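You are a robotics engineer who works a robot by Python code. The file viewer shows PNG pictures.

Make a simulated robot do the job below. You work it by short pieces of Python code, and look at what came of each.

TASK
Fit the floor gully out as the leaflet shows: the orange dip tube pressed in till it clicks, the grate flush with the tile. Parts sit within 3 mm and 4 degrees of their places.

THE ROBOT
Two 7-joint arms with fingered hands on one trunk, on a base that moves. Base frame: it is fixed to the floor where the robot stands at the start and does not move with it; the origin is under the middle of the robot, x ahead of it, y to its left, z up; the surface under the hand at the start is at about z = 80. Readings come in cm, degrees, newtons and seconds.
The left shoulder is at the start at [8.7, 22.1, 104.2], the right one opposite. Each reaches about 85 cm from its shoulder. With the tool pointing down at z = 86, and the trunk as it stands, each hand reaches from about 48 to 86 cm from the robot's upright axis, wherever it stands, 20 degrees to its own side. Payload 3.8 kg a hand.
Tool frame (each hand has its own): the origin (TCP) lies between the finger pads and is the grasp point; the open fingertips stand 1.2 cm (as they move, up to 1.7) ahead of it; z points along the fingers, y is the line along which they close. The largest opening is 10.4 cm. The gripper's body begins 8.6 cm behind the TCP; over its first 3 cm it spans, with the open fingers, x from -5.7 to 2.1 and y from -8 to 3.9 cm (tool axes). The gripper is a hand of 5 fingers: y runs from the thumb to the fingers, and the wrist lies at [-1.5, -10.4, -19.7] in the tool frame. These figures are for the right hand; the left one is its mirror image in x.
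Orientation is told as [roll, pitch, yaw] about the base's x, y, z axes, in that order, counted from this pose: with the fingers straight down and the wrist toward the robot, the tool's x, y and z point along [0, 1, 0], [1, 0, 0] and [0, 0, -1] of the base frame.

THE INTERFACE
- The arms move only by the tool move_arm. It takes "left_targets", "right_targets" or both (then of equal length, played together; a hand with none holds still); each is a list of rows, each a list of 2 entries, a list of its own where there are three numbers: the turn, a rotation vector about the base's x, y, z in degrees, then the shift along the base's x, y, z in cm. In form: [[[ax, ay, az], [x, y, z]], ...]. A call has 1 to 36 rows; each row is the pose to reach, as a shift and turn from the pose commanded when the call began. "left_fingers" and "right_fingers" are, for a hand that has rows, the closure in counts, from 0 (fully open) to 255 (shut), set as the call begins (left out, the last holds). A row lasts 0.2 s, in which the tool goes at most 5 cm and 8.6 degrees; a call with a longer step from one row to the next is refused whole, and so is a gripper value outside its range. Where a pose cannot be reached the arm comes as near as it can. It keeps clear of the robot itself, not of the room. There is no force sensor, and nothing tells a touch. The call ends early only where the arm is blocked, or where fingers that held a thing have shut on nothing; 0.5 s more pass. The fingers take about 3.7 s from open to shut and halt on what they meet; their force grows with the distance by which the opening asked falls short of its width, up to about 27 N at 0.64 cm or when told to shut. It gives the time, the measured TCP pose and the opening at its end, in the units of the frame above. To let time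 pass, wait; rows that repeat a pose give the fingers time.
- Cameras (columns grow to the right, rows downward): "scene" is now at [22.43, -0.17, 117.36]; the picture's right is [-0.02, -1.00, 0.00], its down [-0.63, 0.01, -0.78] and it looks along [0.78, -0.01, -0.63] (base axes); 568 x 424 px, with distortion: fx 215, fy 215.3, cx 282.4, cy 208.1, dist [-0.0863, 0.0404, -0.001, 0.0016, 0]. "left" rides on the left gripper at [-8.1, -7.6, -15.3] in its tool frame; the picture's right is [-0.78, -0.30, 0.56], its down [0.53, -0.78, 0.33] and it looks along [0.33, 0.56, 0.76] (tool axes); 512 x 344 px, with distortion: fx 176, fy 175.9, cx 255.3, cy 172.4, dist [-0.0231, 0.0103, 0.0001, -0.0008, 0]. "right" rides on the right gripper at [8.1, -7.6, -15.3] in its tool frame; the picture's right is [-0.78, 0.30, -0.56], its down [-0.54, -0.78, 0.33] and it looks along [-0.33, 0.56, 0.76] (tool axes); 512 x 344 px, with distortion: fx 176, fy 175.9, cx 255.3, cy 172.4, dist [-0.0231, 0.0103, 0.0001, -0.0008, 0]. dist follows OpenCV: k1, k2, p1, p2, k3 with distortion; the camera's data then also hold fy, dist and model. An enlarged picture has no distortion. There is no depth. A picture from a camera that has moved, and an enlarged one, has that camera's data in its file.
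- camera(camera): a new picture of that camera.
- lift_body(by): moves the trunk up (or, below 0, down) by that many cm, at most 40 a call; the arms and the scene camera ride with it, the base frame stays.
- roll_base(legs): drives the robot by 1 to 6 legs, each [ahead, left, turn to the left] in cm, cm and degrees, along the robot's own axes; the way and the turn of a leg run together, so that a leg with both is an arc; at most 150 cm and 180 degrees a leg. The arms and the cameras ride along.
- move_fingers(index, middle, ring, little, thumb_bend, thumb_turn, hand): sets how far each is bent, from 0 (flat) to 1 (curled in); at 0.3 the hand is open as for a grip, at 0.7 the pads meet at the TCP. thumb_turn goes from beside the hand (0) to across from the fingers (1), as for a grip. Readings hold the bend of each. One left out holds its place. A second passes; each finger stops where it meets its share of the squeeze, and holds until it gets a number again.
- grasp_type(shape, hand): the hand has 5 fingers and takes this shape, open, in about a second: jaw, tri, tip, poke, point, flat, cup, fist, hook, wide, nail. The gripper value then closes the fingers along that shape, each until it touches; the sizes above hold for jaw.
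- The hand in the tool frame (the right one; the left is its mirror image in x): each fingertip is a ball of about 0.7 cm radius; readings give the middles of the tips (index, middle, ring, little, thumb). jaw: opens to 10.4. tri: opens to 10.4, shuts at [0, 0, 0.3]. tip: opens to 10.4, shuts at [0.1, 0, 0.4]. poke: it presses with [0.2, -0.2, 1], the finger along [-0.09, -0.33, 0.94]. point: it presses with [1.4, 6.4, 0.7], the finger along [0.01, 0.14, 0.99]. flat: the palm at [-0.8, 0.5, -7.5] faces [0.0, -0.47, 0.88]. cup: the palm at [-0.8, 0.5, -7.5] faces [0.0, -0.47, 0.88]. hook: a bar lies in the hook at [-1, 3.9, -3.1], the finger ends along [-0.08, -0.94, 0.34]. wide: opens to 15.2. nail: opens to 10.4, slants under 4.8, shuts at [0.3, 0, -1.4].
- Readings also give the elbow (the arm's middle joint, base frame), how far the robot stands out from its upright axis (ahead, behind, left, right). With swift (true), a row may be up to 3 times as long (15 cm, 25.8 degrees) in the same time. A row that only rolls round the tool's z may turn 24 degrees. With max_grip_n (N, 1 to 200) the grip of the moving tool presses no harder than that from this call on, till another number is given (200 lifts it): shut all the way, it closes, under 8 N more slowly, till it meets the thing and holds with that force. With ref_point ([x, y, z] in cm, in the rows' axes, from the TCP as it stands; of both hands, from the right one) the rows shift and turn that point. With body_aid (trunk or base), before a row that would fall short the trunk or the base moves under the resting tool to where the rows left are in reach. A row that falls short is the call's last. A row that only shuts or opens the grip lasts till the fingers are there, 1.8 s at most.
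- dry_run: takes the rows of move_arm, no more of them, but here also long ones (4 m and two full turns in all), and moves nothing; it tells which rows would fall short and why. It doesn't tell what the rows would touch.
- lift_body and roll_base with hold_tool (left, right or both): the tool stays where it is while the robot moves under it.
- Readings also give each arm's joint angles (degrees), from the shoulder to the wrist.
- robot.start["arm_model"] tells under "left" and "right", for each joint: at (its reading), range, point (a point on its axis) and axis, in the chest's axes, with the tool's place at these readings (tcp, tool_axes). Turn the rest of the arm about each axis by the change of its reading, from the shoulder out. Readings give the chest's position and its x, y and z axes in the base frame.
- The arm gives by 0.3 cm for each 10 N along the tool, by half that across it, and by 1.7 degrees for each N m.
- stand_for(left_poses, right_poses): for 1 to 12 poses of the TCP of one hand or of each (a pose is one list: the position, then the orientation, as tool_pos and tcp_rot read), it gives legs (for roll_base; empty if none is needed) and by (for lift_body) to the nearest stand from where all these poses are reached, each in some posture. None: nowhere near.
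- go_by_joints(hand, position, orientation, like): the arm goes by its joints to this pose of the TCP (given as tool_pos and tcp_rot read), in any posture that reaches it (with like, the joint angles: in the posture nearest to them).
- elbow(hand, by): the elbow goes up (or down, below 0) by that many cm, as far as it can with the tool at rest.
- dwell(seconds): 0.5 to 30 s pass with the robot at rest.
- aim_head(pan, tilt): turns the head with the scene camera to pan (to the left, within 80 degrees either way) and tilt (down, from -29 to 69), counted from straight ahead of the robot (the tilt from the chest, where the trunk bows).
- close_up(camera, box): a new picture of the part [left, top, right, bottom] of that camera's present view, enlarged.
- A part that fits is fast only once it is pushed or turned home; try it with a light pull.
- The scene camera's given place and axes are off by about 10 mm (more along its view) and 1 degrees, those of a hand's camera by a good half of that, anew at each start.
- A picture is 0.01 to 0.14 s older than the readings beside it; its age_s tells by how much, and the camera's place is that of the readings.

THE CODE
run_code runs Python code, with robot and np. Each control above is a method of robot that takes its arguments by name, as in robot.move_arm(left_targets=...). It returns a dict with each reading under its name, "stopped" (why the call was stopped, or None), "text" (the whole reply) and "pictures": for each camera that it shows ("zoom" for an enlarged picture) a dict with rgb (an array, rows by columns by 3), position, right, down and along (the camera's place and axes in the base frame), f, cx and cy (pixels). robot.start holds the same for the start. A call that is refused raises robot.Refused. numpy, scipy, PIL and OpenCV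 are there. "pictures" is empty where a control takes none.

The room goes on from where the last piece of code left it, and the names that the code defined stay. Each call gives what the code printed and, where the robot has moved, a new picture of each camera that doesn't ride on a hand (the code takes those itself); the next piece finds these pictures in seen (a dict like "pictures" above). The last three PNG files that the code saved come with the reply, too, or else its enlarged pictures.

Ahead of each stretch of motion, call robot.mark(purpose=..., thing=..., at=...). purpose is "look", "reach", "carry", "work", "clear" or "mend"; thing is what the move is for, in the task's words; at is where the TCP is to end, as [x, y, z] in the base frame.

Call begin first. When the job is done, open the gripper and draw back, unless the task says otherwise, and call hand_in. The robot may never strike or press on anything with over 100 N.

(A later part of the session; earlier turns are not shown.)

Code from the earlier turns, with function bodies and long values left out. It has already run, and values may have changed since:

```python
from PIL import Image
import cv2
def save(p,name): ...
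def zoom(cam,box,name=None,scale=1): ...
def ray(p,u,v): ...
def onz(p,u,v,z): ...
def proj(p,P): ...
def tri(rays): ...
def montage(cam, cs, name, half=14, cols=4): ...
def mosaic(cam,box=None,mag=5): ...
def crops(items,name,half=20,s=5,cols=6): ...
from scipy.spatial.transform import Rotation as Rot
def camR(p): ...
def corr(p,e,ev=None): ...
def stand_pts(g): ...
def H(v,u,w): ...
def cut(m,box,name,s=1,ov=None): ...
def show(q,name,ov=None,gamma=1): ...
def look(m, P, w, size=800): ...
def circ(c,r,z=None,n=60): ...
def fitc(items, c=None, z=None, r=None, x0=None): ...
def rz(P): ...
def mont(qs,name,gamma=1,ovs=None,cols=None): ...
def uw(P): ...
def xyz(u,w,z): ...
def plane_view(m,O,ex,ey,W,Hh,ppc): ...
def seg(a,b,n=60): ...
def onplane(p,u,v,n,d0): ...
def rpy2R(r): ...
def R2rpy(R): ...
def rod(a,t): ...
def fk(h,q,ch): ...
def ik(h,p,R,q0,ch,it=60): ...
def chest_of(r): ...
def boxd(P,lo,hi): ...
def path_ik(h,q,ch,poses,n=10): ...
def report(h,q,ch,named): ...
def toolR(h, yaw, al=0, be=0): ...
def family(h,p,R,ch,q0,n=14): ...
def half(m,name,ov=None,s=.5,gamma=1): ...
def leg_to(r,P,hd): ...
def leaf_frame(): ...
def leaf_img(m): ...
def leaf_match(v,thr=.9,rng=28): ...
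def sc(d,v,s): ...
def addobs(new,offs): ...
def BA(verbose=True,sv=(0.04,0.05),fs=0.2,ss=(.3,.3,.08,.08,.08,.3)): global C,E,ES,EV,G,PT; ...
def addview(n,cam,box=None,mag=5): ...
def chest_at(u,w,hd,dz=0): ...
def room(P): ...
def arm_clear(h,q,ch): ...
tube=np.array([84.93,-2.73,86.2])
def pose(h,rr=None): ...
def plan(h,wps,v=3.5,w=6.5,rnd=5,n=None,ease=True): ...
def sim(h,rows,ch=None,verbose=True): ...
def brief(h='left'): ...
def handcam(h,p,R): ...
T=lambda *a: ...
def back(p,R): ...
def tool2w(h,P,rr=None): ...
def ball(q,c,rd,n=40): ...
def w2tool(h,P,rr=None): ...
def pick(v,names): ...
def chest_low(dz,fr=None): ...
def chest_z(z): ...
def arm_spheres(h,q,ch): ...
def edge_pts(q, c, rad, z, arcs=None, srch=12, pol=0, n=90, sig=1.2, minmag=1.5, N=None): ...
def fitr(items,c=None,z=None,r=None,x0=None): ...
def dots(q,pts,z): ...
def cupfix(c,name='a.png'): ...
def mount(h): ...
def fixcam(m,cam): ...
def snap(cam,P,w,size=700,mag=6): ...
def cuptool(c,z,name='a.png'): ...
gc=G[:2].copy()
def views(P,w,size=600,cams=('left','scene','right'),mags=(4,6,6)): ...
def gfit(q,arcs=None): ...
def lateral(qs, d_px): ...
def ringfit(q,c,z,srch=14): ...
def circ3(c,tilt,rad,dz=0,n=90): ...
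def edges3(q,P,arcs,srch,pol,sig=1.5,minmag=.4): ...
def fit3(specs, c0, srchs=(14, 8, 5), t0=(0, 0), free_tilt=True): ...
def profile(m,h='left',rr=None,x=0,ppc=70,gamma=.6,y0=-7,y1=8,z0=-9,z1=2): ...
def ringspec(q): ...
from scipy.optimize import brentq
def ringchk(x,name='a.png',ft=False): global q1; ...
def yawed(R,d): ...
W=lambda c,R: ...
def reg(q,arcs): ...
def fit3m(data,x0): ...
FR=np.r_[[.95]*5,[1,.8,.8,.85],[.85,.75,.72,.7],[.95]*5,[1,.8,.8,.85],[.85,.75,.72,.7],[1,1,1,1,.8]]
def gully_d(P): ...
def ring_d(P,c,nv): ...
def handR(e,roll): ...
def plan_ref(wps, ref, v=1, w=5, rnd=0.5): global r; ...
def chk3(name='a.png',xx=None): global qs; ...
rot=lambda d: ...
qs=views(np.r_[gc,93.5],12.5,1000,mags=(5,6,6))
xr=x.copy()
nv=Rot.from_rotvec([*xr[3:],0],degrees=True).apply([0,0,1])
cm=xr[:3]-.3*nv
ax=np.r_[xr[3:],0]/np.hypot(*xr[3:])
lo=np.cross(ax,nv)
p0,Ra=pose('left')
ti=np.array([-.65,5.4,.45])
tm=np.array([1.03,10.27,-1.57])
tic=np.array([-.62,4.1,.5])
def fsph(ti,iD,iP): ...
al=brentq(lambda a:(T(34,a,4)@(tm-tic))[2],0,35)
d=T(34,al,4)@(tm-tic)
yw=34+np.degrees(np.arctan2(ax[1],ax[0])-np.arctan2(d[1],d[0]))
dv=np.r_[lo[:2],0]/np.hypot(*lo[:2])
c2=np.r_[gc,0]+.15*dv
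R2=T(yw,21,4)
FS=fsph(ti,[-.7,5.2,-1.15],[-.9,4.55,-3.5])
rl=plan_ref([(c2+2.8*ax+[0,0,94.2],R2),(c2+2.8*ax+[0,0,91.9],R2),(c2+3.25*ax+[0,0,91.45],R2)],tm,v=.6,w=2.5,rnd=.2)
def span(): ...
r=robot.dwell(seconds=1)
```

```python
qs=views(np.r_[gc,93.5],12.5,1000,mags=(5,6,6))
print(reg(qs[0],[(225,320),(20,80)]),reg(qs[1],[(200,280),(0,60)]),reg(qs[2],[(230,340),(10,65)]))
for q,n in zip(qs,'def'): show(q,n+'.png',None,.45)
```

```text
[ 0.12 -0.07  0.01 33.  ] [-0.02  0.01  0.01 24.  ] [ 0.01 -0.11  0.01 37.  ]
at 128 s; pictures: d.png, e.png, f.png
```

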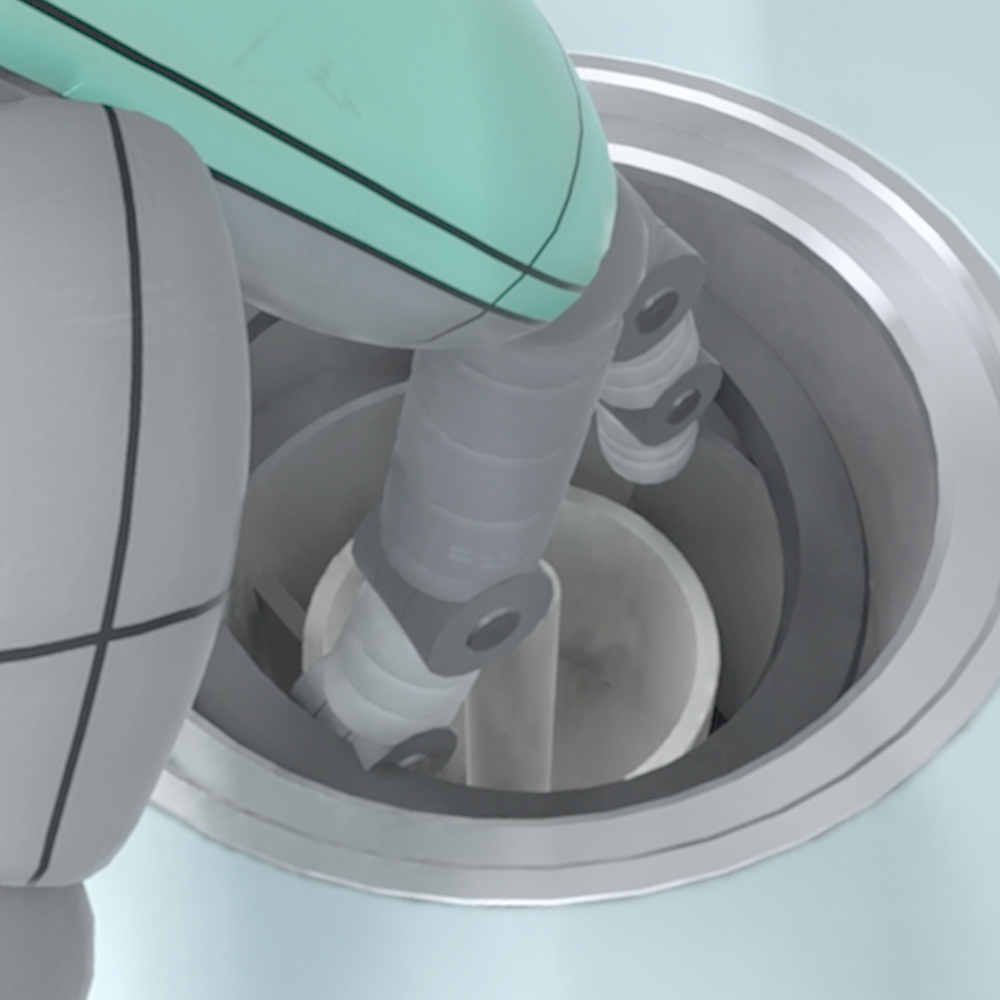

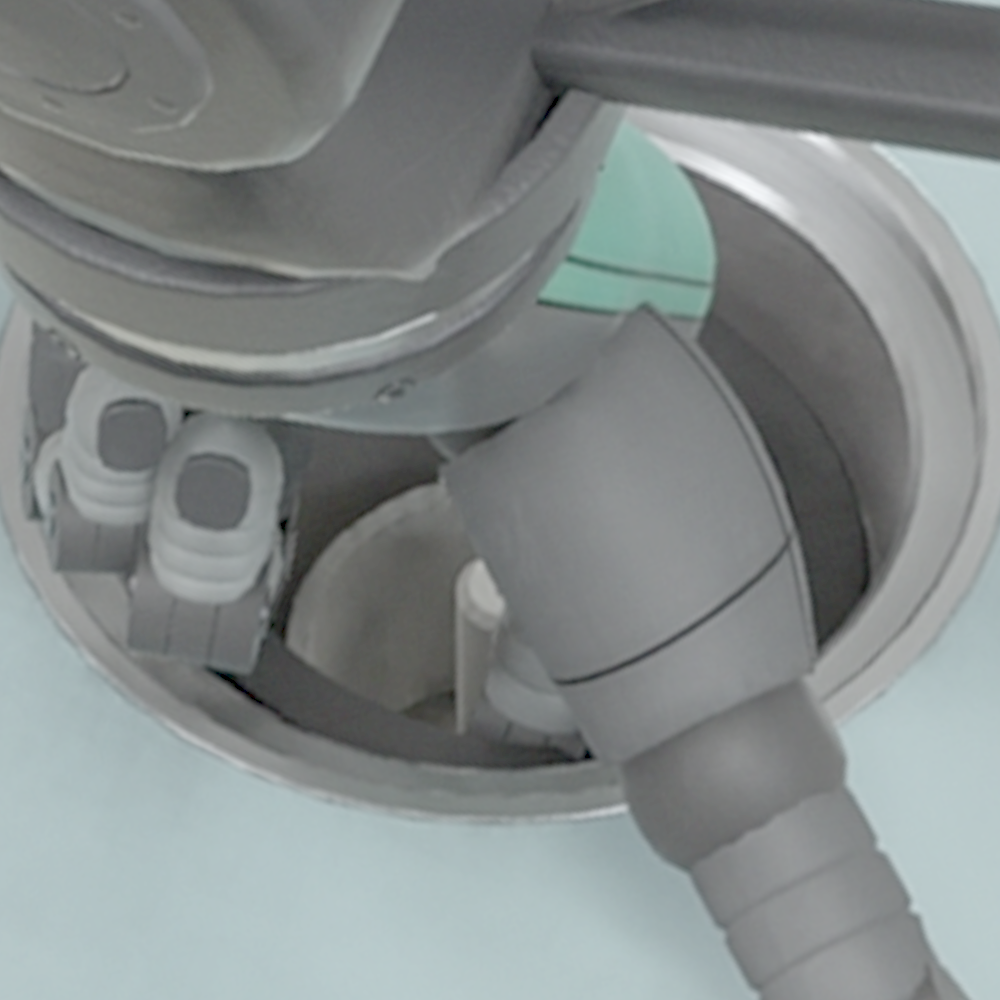

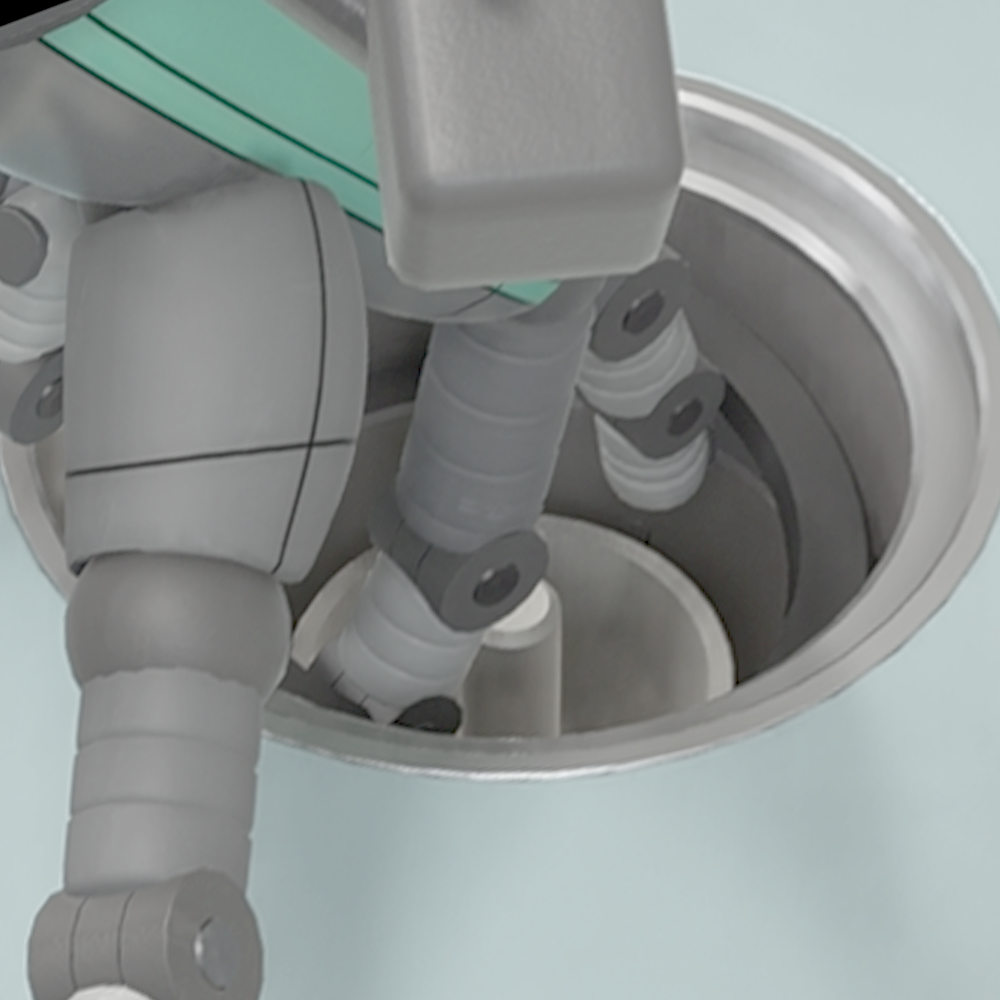

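```python
import inspect
print(gc,G,ax,lo,dv,xr)
brief('left')
qs=views(np.array([gc[0],gc[1],92.5]),16,1000)
show(qs[0],'d.png'); show(qs[1],'e.png'); show(qs[2],'f.png')
```

```text
[64.61 -0.56] [64.61 -0.56 95.58 15.46 10.99 12.49 10.97 80.55] [0.64 0.77 0.  ] [ 0.69 -0.57 -0.45] [ 0.77 -0.64  0.  ] [64.37 -0.32 92.94 17.24 20.76]
t 128.1 stopped None pos [59.46, -4.94, 93.72] rot [4.3, 21.3, 37.5] open 11.62 
 q [82.5, 70.4, -106.9, 137.7, 53.0, -81.1, 97.7] elbow [ 42.65   8.11 125.2 ] {'shelf': 7.8, 'wall': 27.3, 'table': 18.0, 'stand': 2.4, 'leaf': 7.8} 
 bend [0.48, 0.04, 1.0, 1.0, 0.02, 0.44] tips [[-0.86, 3.16, 0.73], [1.1, 10.01, -1.47], [2.49, -1.0, -6.16], [3.65, -0.96, -6.63], [-7.67, -7.06, -3.54]] chest [32.64, -31.65, 128.16]
at 128 s; pictures: d.png, e.png, f.png
```

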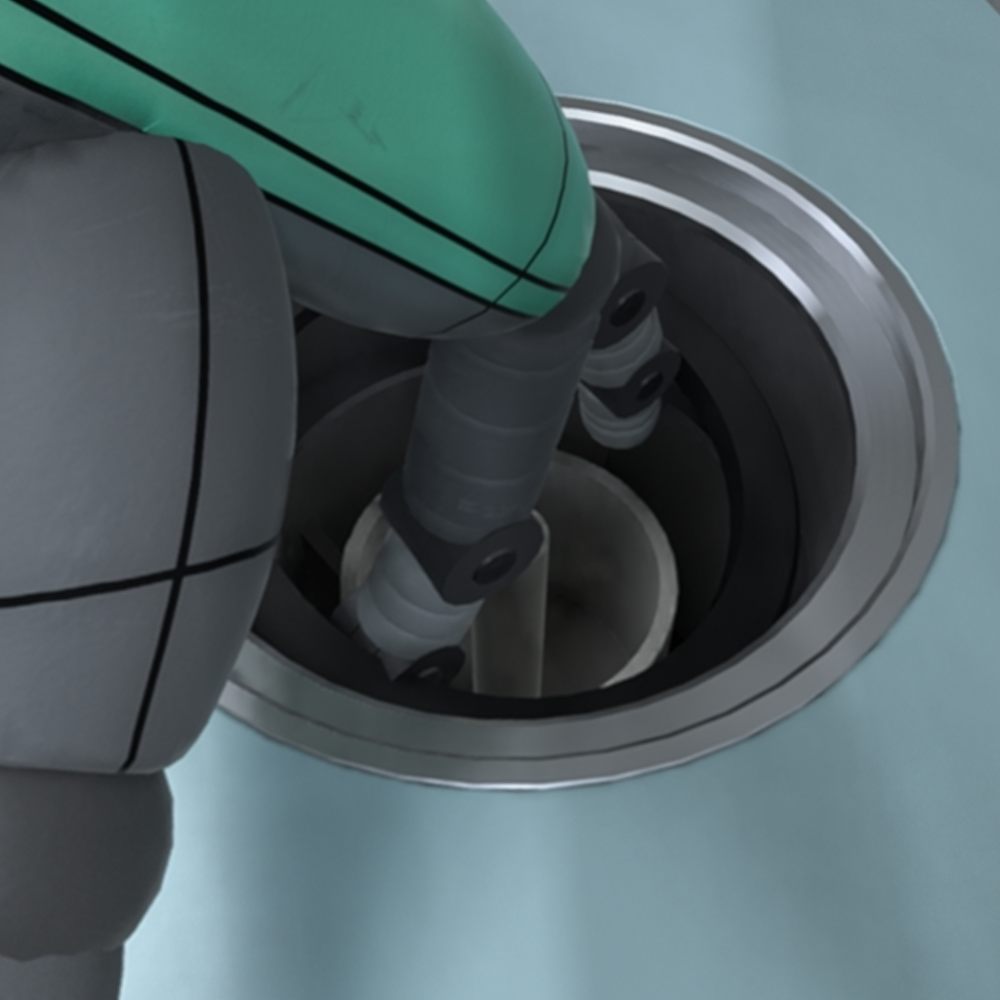

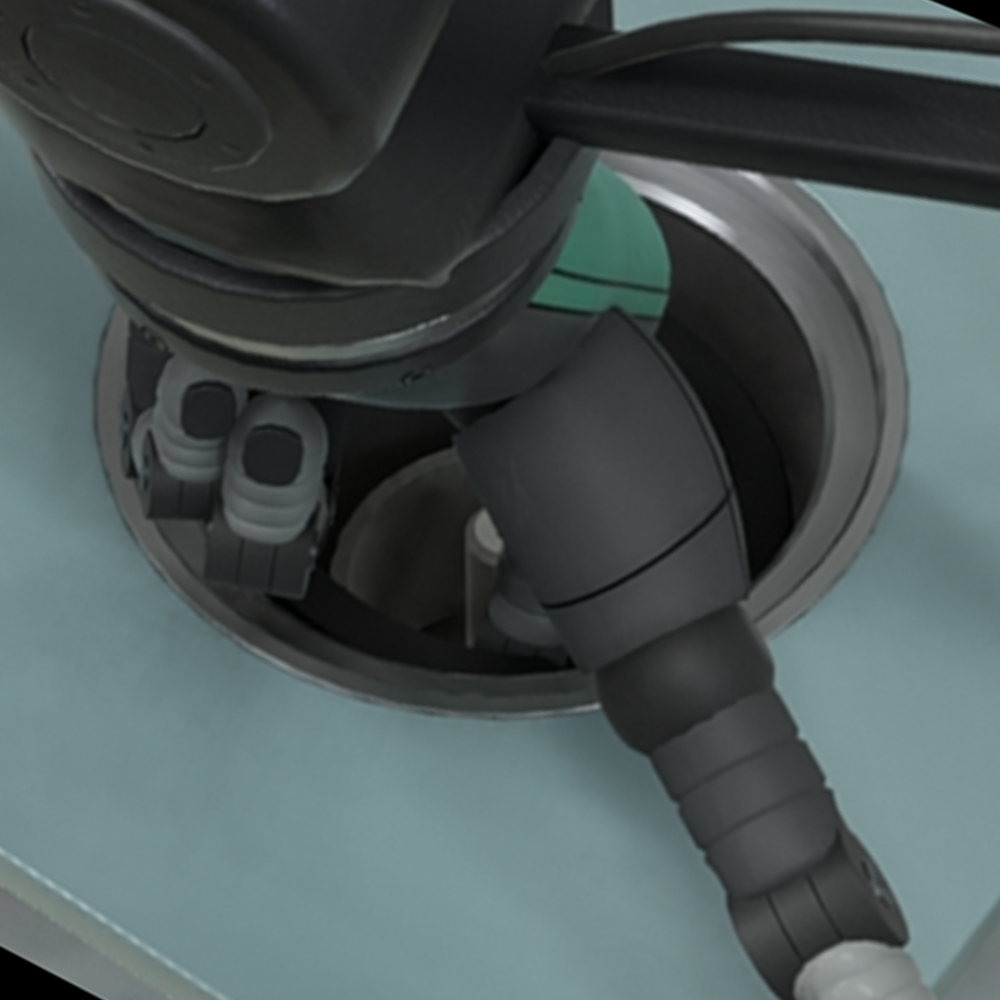

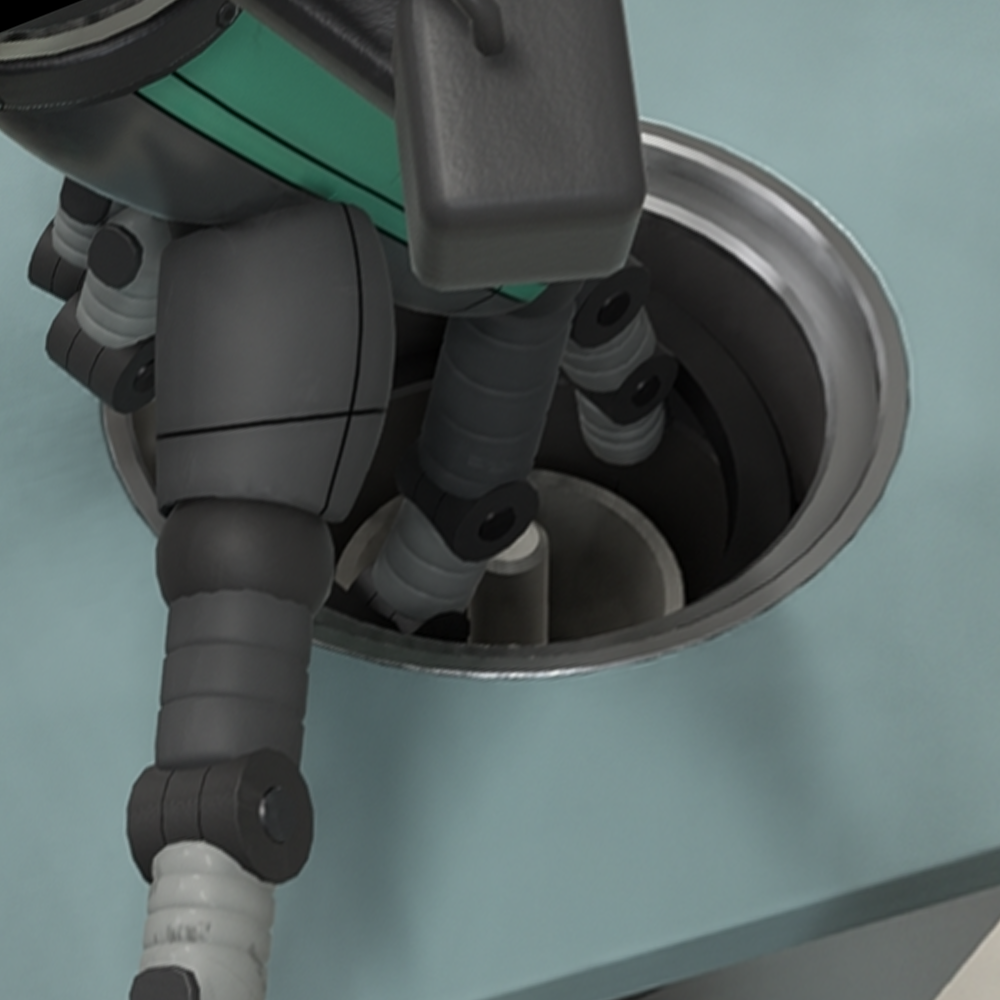

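```python
qs=views(np.r_[gc,93.5],12.8,1000,mags=(5,6,6))
for q,n in zip(qs,'def'): show(q,n+'.png',[],.45)
```

```text
at 128 s; pictures: d.png, e.png, f.png
```

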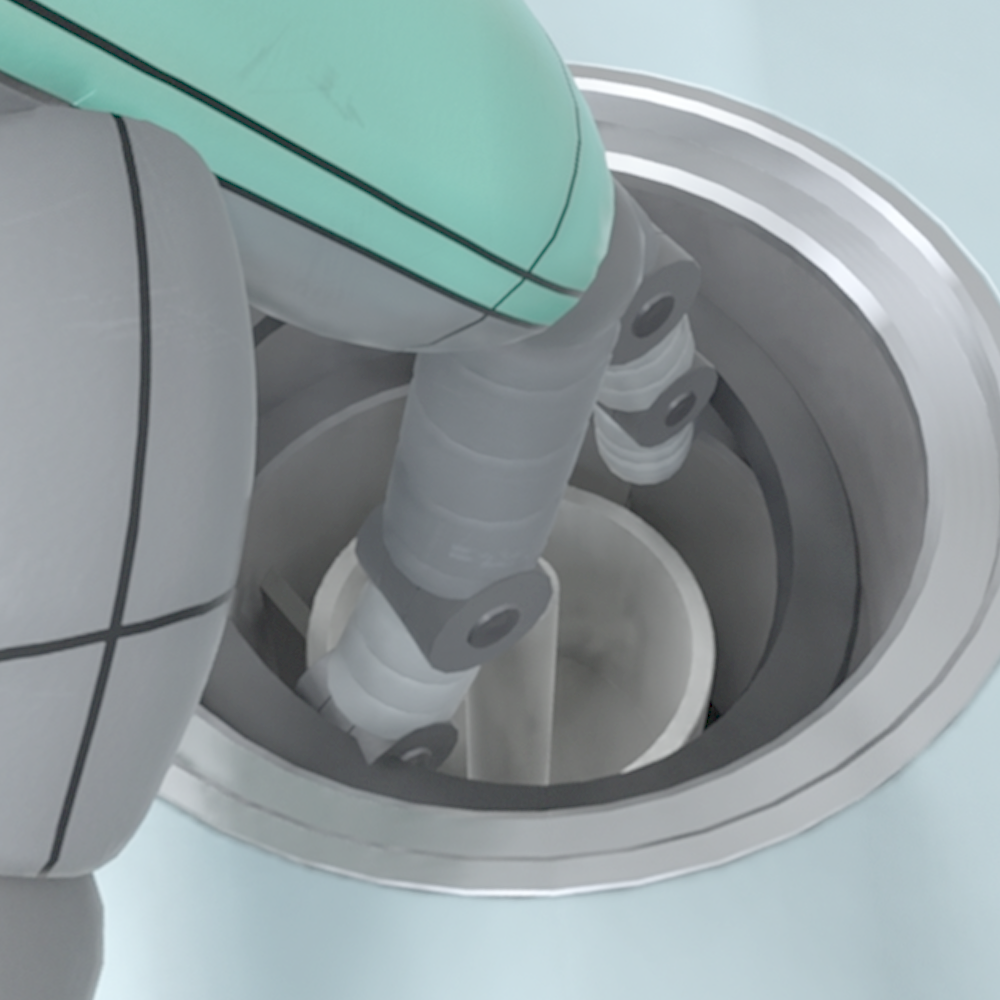

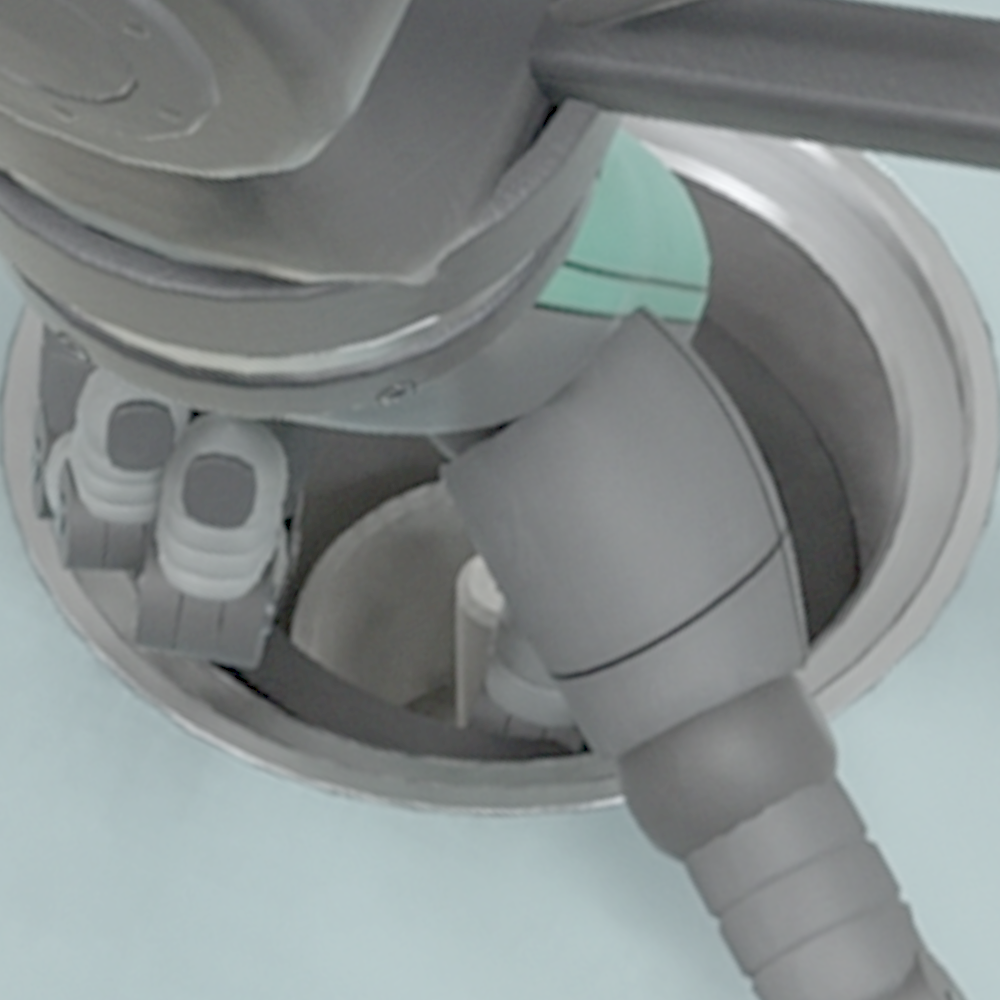

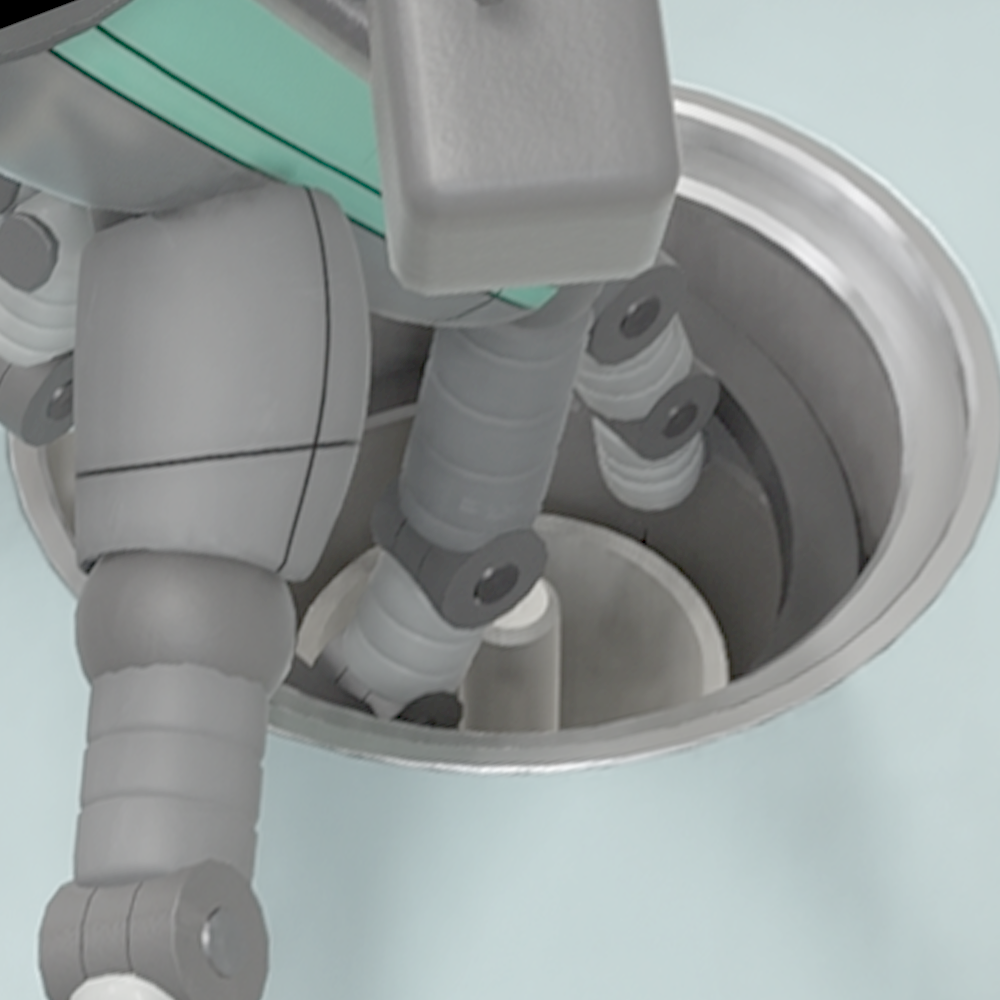

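```python
print(reg(qs[1],[(200,340),(20,50)]),reg(qs[2],[(240,340),(20,65)]))
data=[(qs[0],[(232,622),(290,692),(375,762),(480,783),(550,785),(630,772),(700,735),(790,590),(793,540),(780,470),(730,390)],3.9,0),
(qs[0],[(705,308),(780,383),(830,460),(855,540),(855,600)],4.87,0),
(qs[1],[(275,630),(330,675),(400,707),(460,725),(560,743)],3.9,0),
(qs[1],[(710,318),(780,390),(830,460),(855,550)],4.87,0),
(qs[2],[(725,388),(770,450),(793,540),(312,668)],3.9,0),
(qs[2],[(720,315),(790,385),(835,455),(860,540)],4.87,0)]
xr,res=fit3m(data,np.array([64.6,-.5,93,10,10.]));print(xr,res)
nv=Rot.from_rotvec([xr[3],xr[4],0],degrees=True).apply([0,0,1]);print(nv,np.degrees(np.arctan2(nv[1],nv[0])))
tips=tool2w('left',r['left_fingertips']);print(tips)
Image.fromarray(np.hstack([cv2.resize(show(q,None,[circ3(xr,xr[3:],3.9,0,60),circ3(xr,xr[3:],4.87,0,60),tips,circ(gc,4.2,91.15,40)],.45),(650,650)) for q in qs])).save('a.png')
```

```text
[ 0.   -0.    0.01 28.  ] [ 0.01 -0.11  0.01 33.  ]
[64.64 -0.48 93.4   6.16 13.36] [ 1.8  1.3 11.7  0.4  1.3  0.9  0.5  5.   7.2 10.5  7.   3.8  3.3  1.
  2.9  0.4  3.3  2.7  3.   5.6  0.5  1.2  4.5  2.1  4.7  4.5  4.3  1.6
  3.7  0.3  2.1  2.6  4.6]
[ 0.23 -0.11  0.97] -24.74221232646963
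[[ 62.06  -3.96  91.83]
 [ 66.7    1.86  91.53]
 [ 59.31  -2.5   99.98]
 [ 58.82  -1.47 100.48]
 [ 59.91 -14.57  99.04]]
at 128 s; pictures: a.png
```

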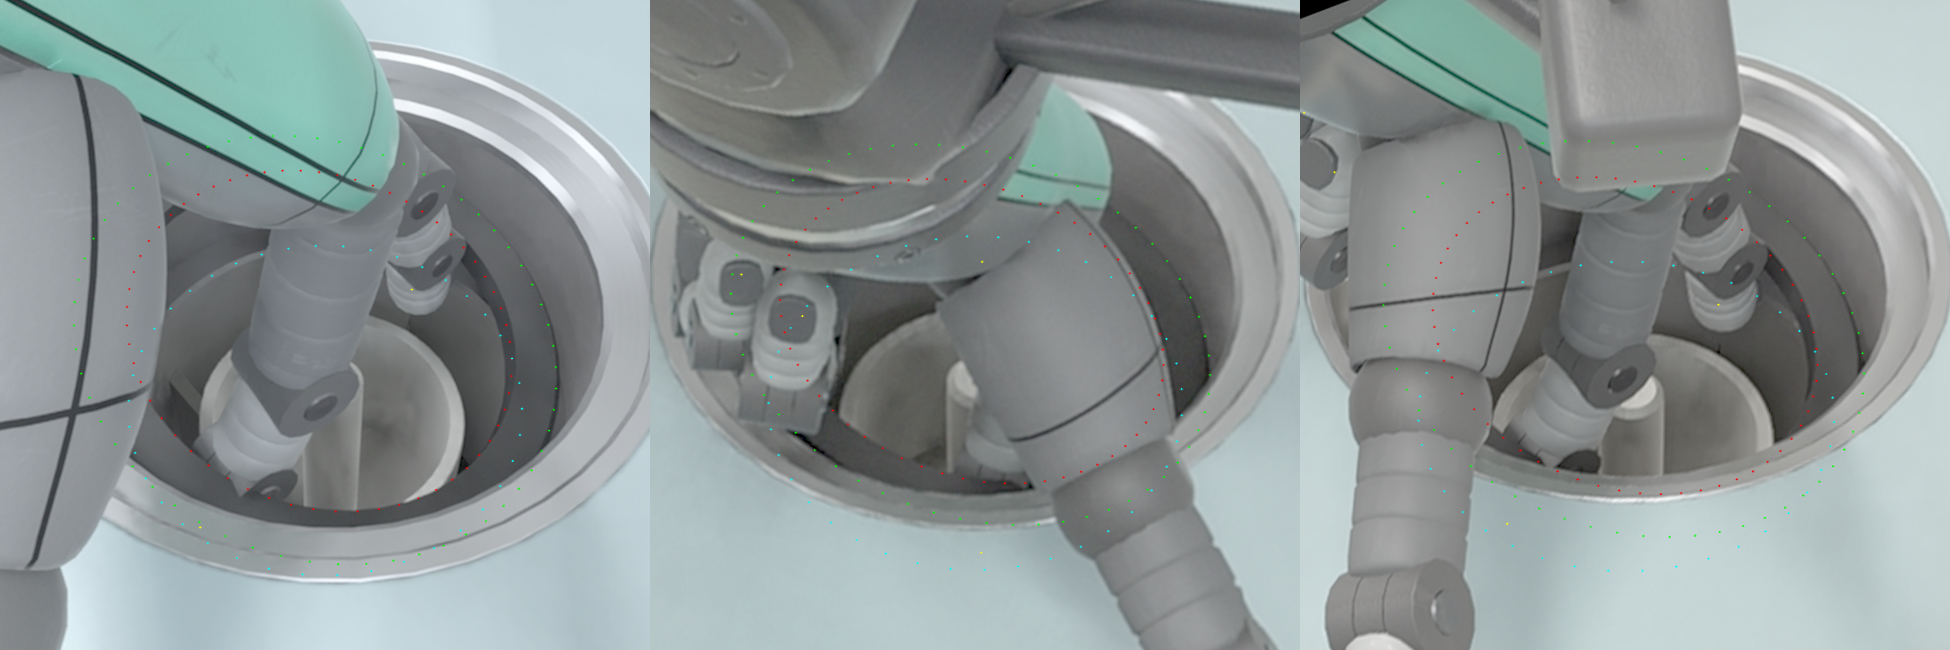

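```python
robot.mark(purpose='mend',thing='sealing ring',at=list(r['left_tool_pos']))
r=robot.move_fingers(index=.34,middle=.08,hand='left');brief('left')
qs=views(np.r_[gc,93],12.8,650,mags=(5,6,6))
tips=tool2w('left',r['left_fingertips'])[:2];print(tips,np.linalg.norm(tips[:,:2]-gc,axis=1))
mont(qs,'a.png',.45,[circ(gc,3.9,91.78,40),circ(gc,4.87,91.78,40),tips])
```

```text
t 129.7 stopped None pos [59.41, -4.98, 93.72] rot [4.2, 21.3, 37.4] open 13.28 
 q [82.5, 70.4, -106.9, 137.7, 53.0, -81.1, 97.7] elbow [ 42.65   8.11 125.2 ] {'shelf': 7.8, 'wall': 27.3, 'table': 18.0, 'stand': 2.4, 'leaf': 7.8} 
 bend [0.34, 0.07, 1.0, 1.0, 0.02, 0.44] tips [[-0.52, 5.18, 0.46], [1.09, 9.68, -0.99], [2.49, -1.0, -6.16], [3.65, -0.96, -6.63], [-7.67, -7.06, -3.54]] chest [32.62, -31.68, 128.16]
[[63.4  -2.54 91.38]
 [66.27  1.54 91.2 ]] [2.33 2.67]
at 130 s; pictures: scene, a.png
```

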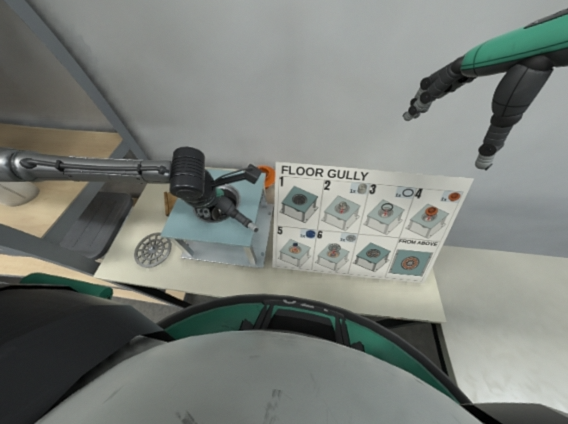

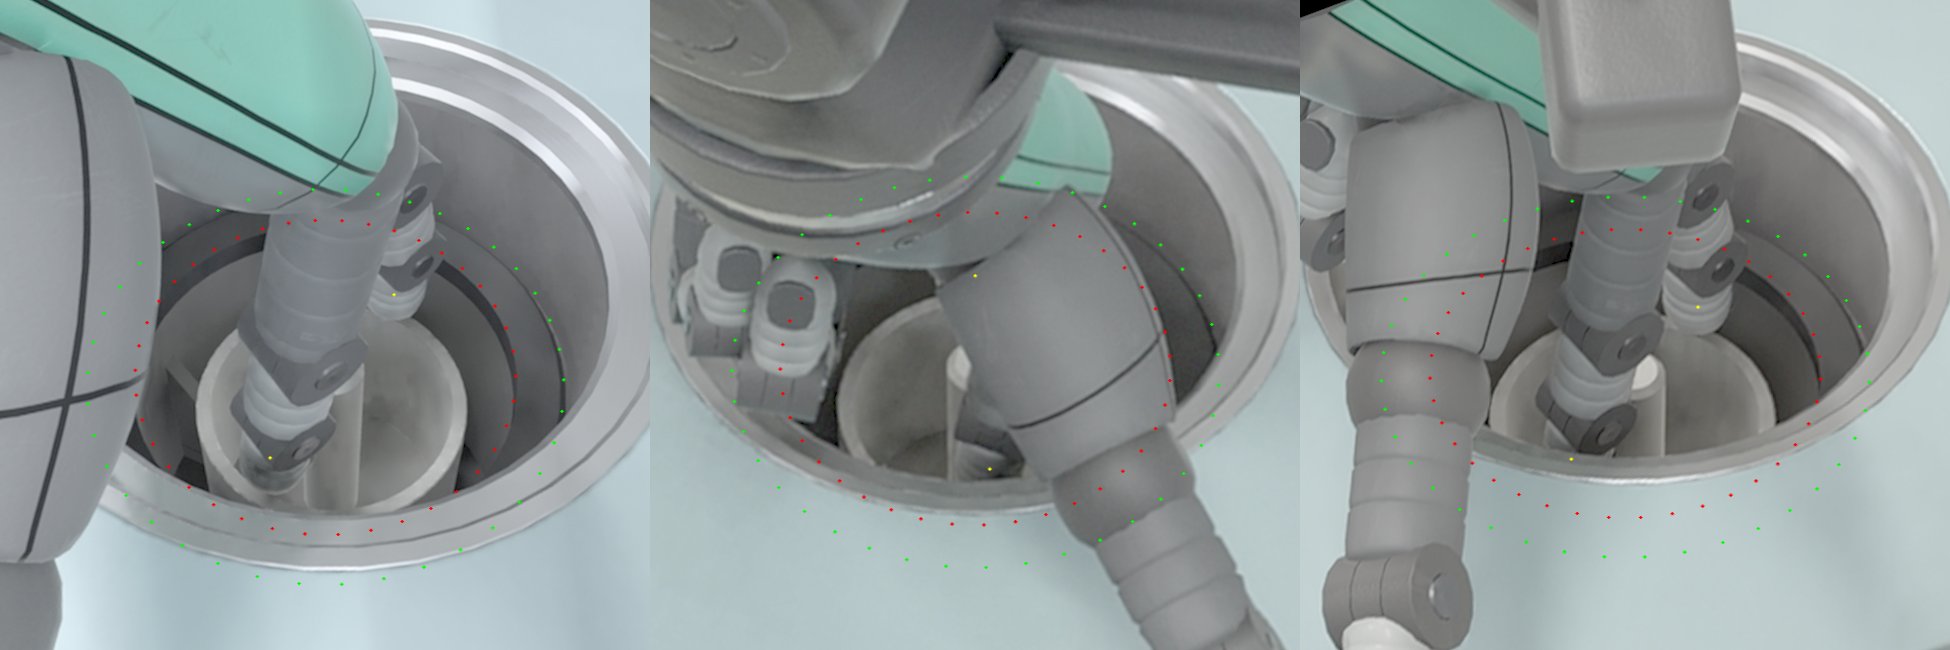

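```python
print(tube)
m=mosaic('scene',[268,155,480,285],6);print(m['rgb'].shape)
Image.fromarray(m['rgb']).resize((1900,int(1900*m['rgb'].shape[0]/m['rgb'].shape[1])),Image.LANCZOS).save('b.png')
qt=views(np.r_[tube[:2],84.5],18,650,cams=('scene','right'),mags=(6,6))
mont(qt,'a.png',1,[circ(tube,4.9,85.05,40),circ(tube,2.85,86.6,40)])
print(C.keys())
Image.fromarray(np.hstack([robot.camera(camera=c)['pictures'][c]['rgb'] for c in('left','right')])).resize((1900,638)).save('c.png')
```

```text
[84.93 -2.73 86.2 ]
(821, 1328, 3)
dict_keys(['S0', 'L0', 'R0', 'S1', 'S2', 'L2', 'R2', 'S3', 'L3', 'R3', 'S4', 'L4', 'R4', 'L5', 'S6', 'L6', 'R6'])
at 130 s; pictures: b.png, a.png, c.png
```

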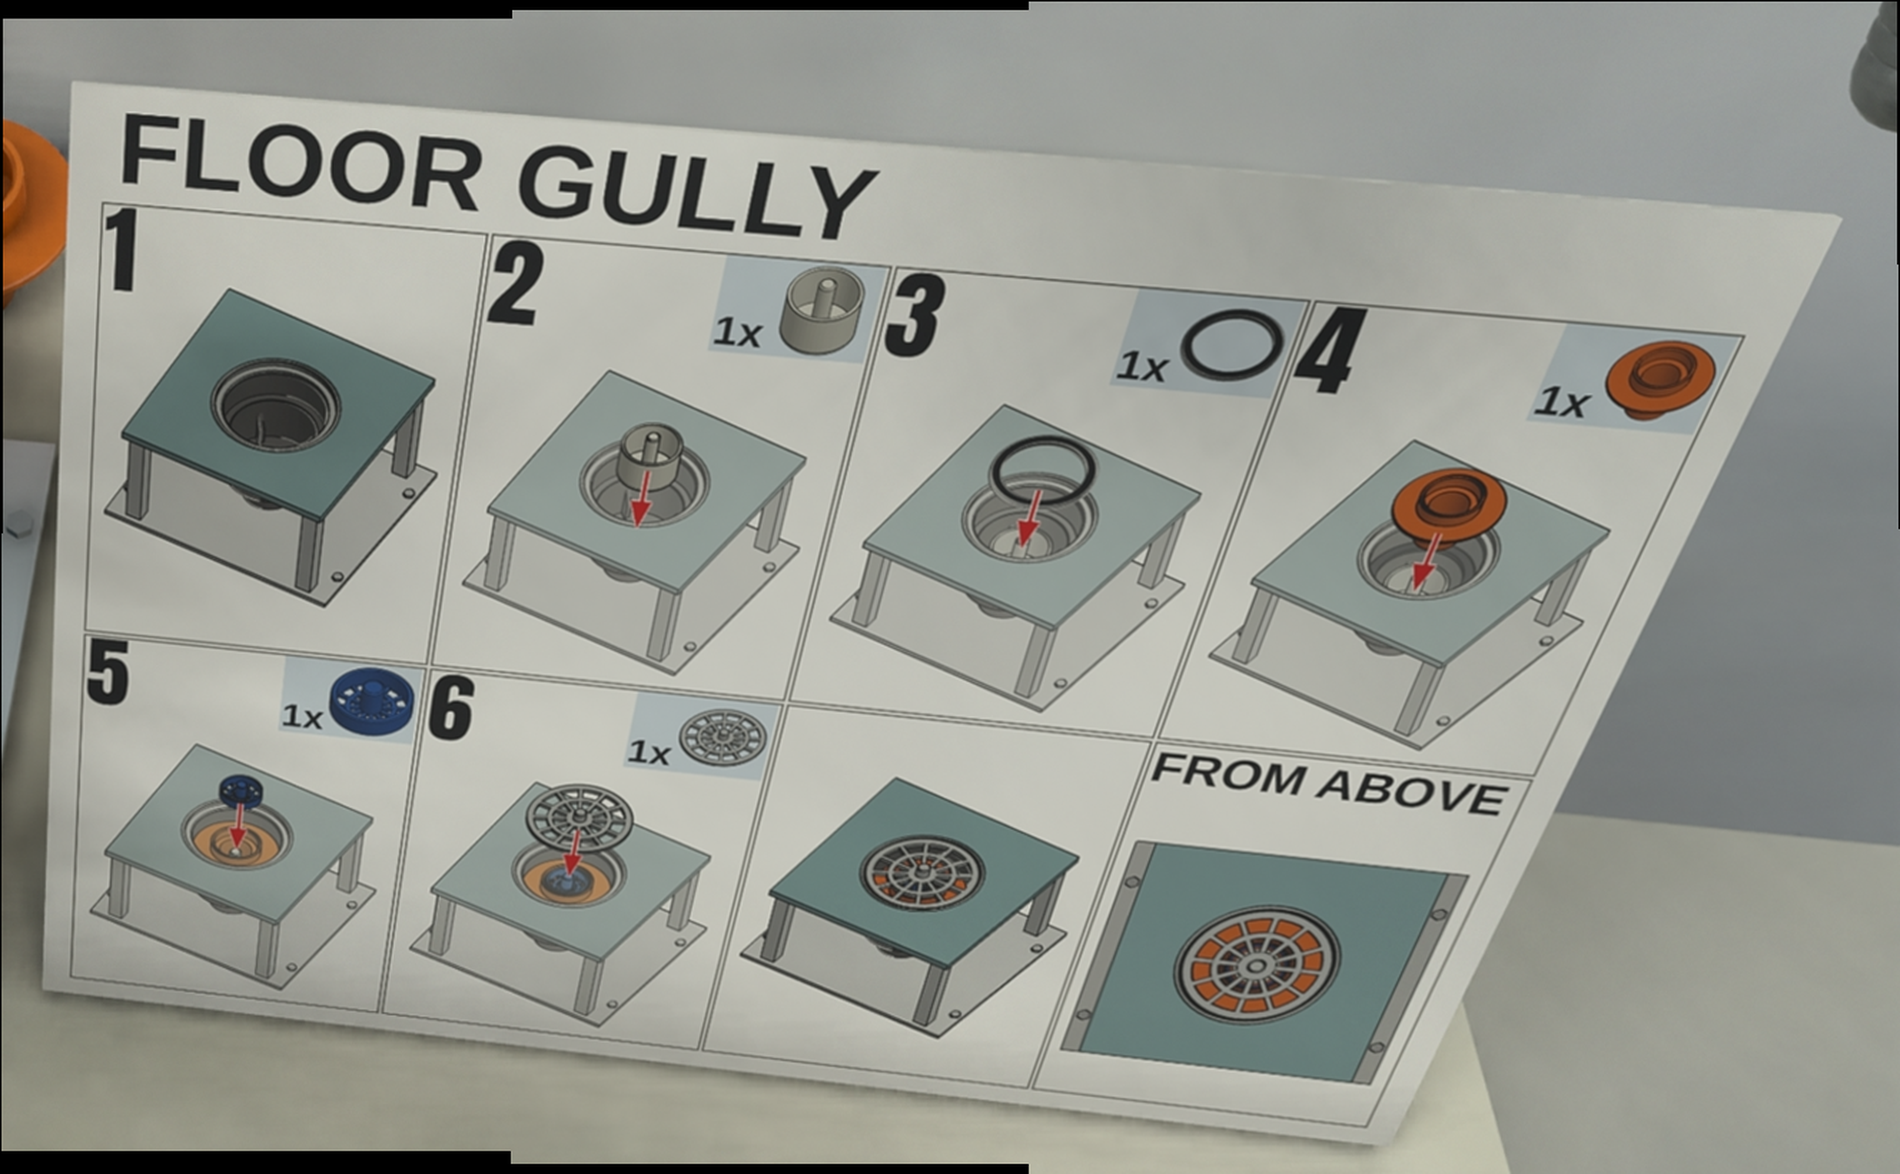

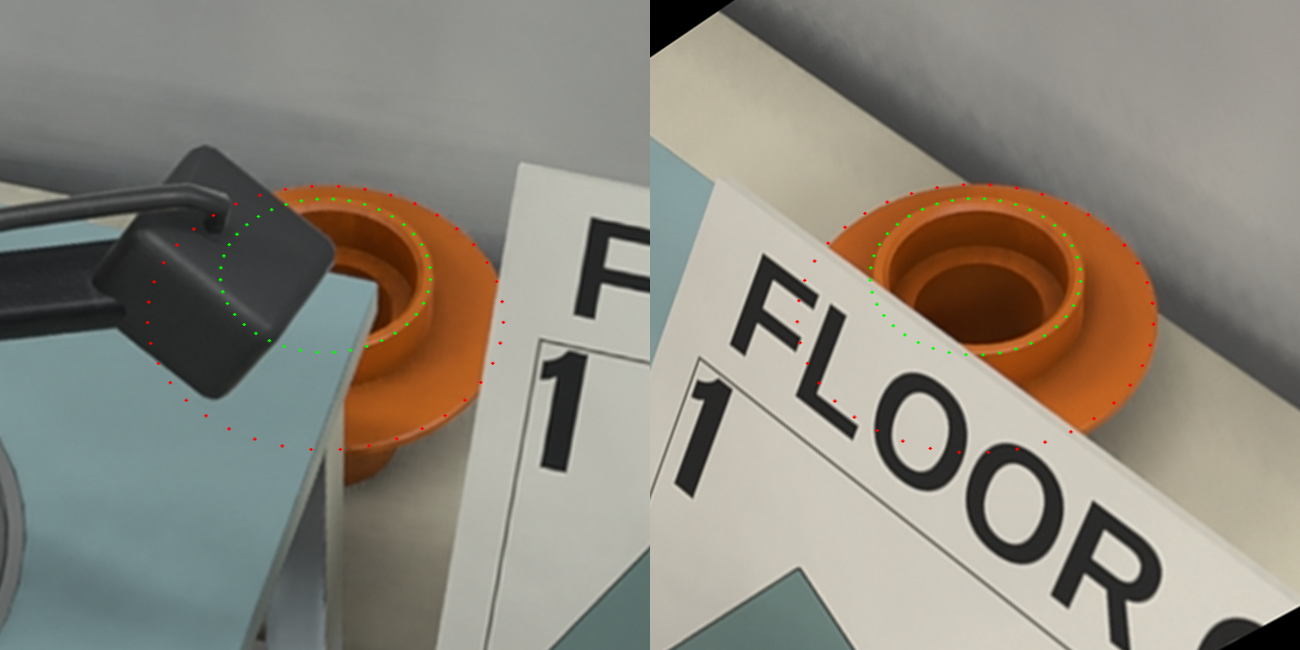

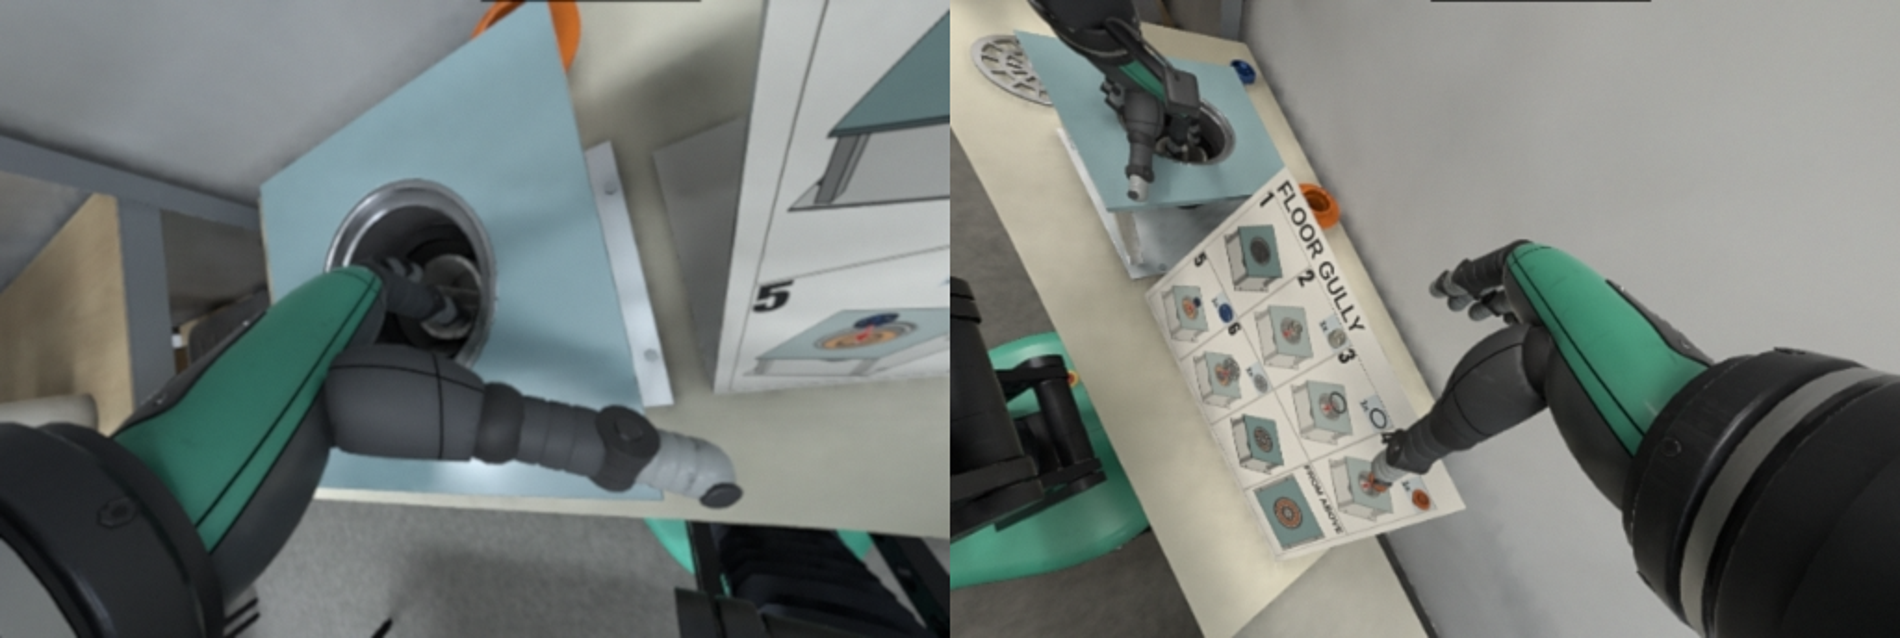

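```python
print(uw(tube))
p,R=pose('left')
for yw in (-60,-70,-80):
    Rt=T(yw,0,0)
    wps=[(p+[0,0,9],R),(np.r_[tube[:2],102.5],Rt),(np.r_[tube[:2],94],Rt)]
    rows=plan('left',wps,v=3.5,w=7.5,rnd=[2.5,5]);q=sim('left',rows)
    report('left',q,chest_of(r),[('grasp',np.r_[tube[:2],86.4],Rt),('up',np.r_[tube[:2],105],Rt),('over',np.r_[gc,105],T(-60,0,0)),('in',np.r_[gc,93.3],T(-60,0,0))])
    print(robot.dry_run(left_targets=rows)['text'][:600])
```

```text
[ 81.02 -25.63  86.2 ]
left 20 rows; err 0.0 [ 76.  46. -89.  73. 114. -52. -58.] {'shelf': 7.2, 'wall': 3.1, 'table': 18.8, 'stand': 3.5, 'leaf': 8.3}
  l grasp err 0.0 [ 68.  40. -89.  63. 116. -48. -66.] elbow [ 52.  -3. 118.] {'wall': 3.1, 'stand': 4.1}
  l up err 0.0 [ 86.  49. -88.  79. 114. -61. -49.] elbow [ 51.   1. 126.] {'wall': 3.1}
  l over err 0.0 [ 85.  89. -89. 125. 111. -56. -44.] elbow [ 34.  11. 128.] {'shelf': 7.8}
  l in err 0.0 [ 75.  83. -99. 118. 106. -41. -53.] elbow [ 37.  11. 126.] {'shelf': 7.0, 'stand': 2.5}
every row is in reach
left fingertips at the last pose, as now bent (base frame): [[87.0, -7.4, 93.5], [90.7, -10.4, 95.1], [86.6, -0.5, 100.2], [87.6, -0.1, 100.7], [74.7, -0.4, 97.6]]
left 21 rows; err 0.0 [ 75.  42. -88.  66. 118. -60. -70.] {'shelf': 7.1, 'wall': 3.1, 'table': 18.8, 'stand': 3.6, 'leaf': 8.4}
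  l grasp err 0.0 [ 68.  36. -88.  55. 120. -56. -79.] elbow [ 53.  -5. 118.] {'wall': 3.1, 'stand': 4.1}
  l up err 0.0 [ 86.  45. -86.  73. 118. -68. -61.] elbow [ 52.  -1. 126.] {'wall': 3.1}
  l over err 0.0 [ 85.  89. -89. 125. 111. -56. -44.] elbow [ 34.  11. 128.] {'shelf': 7.8}
  l in err 0.0 [ 74.  83. -98. 118. 106. -41. -52.] elbow [ 36.  11. 126.] {'shelf': 7.0, 'stand': 2.5}
every row is in reach
left fingertips at the last pose, as now bent (base frame): [[86.1, -7.7, 93.5], [89.3, -11.3, 95.1], [86.9, -0.8, 100.2], [88.0, -0.5, 100.7], [75.2, 1.4, 97.6]]
left 22 rows; err 0.0 [ 76.  37. -87.  59. 120. -68. -81.] {'shelf': 7.1, 'wall': 2.8, 'table': 18.8, 'stand': 3.6, 'leaf': 8.4}
  l grasp err 0.0 [ 69.  31. -87.  46. 121. -65. -91.] elbow [ 54.  -7. 118.] {'wall': 3.1, 'stand': 4.2}
  l up err 0.0 [ 86.  41. -86.  66. 121. -75. -72.] elbow [ 53.  -2. 126.] {'wall': 2.6}
  l over err 0.0 [ 84.  89. -89. 125. 111. -56. -44.] elbow [ 34.  11. 128.] {'shelf': 7.8}
  l in err 0.0 [ 74.  83. -98. 118. 106. -41. -52.] elbow [ 36.  11. 126.] {'shelf': 7.0, 'stand': 2.5}
every row is in reach
left fingertips at the last pose, as now bent (base frame): [[85.2, -7.9, 93.5], [87.7, -11.9, 95.1], [87.2, -1.2, 100.2], [88.3, -1.1, 100.7], [76.1, 3.0, 97.6]]
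at 130 s; pictures: scene
```

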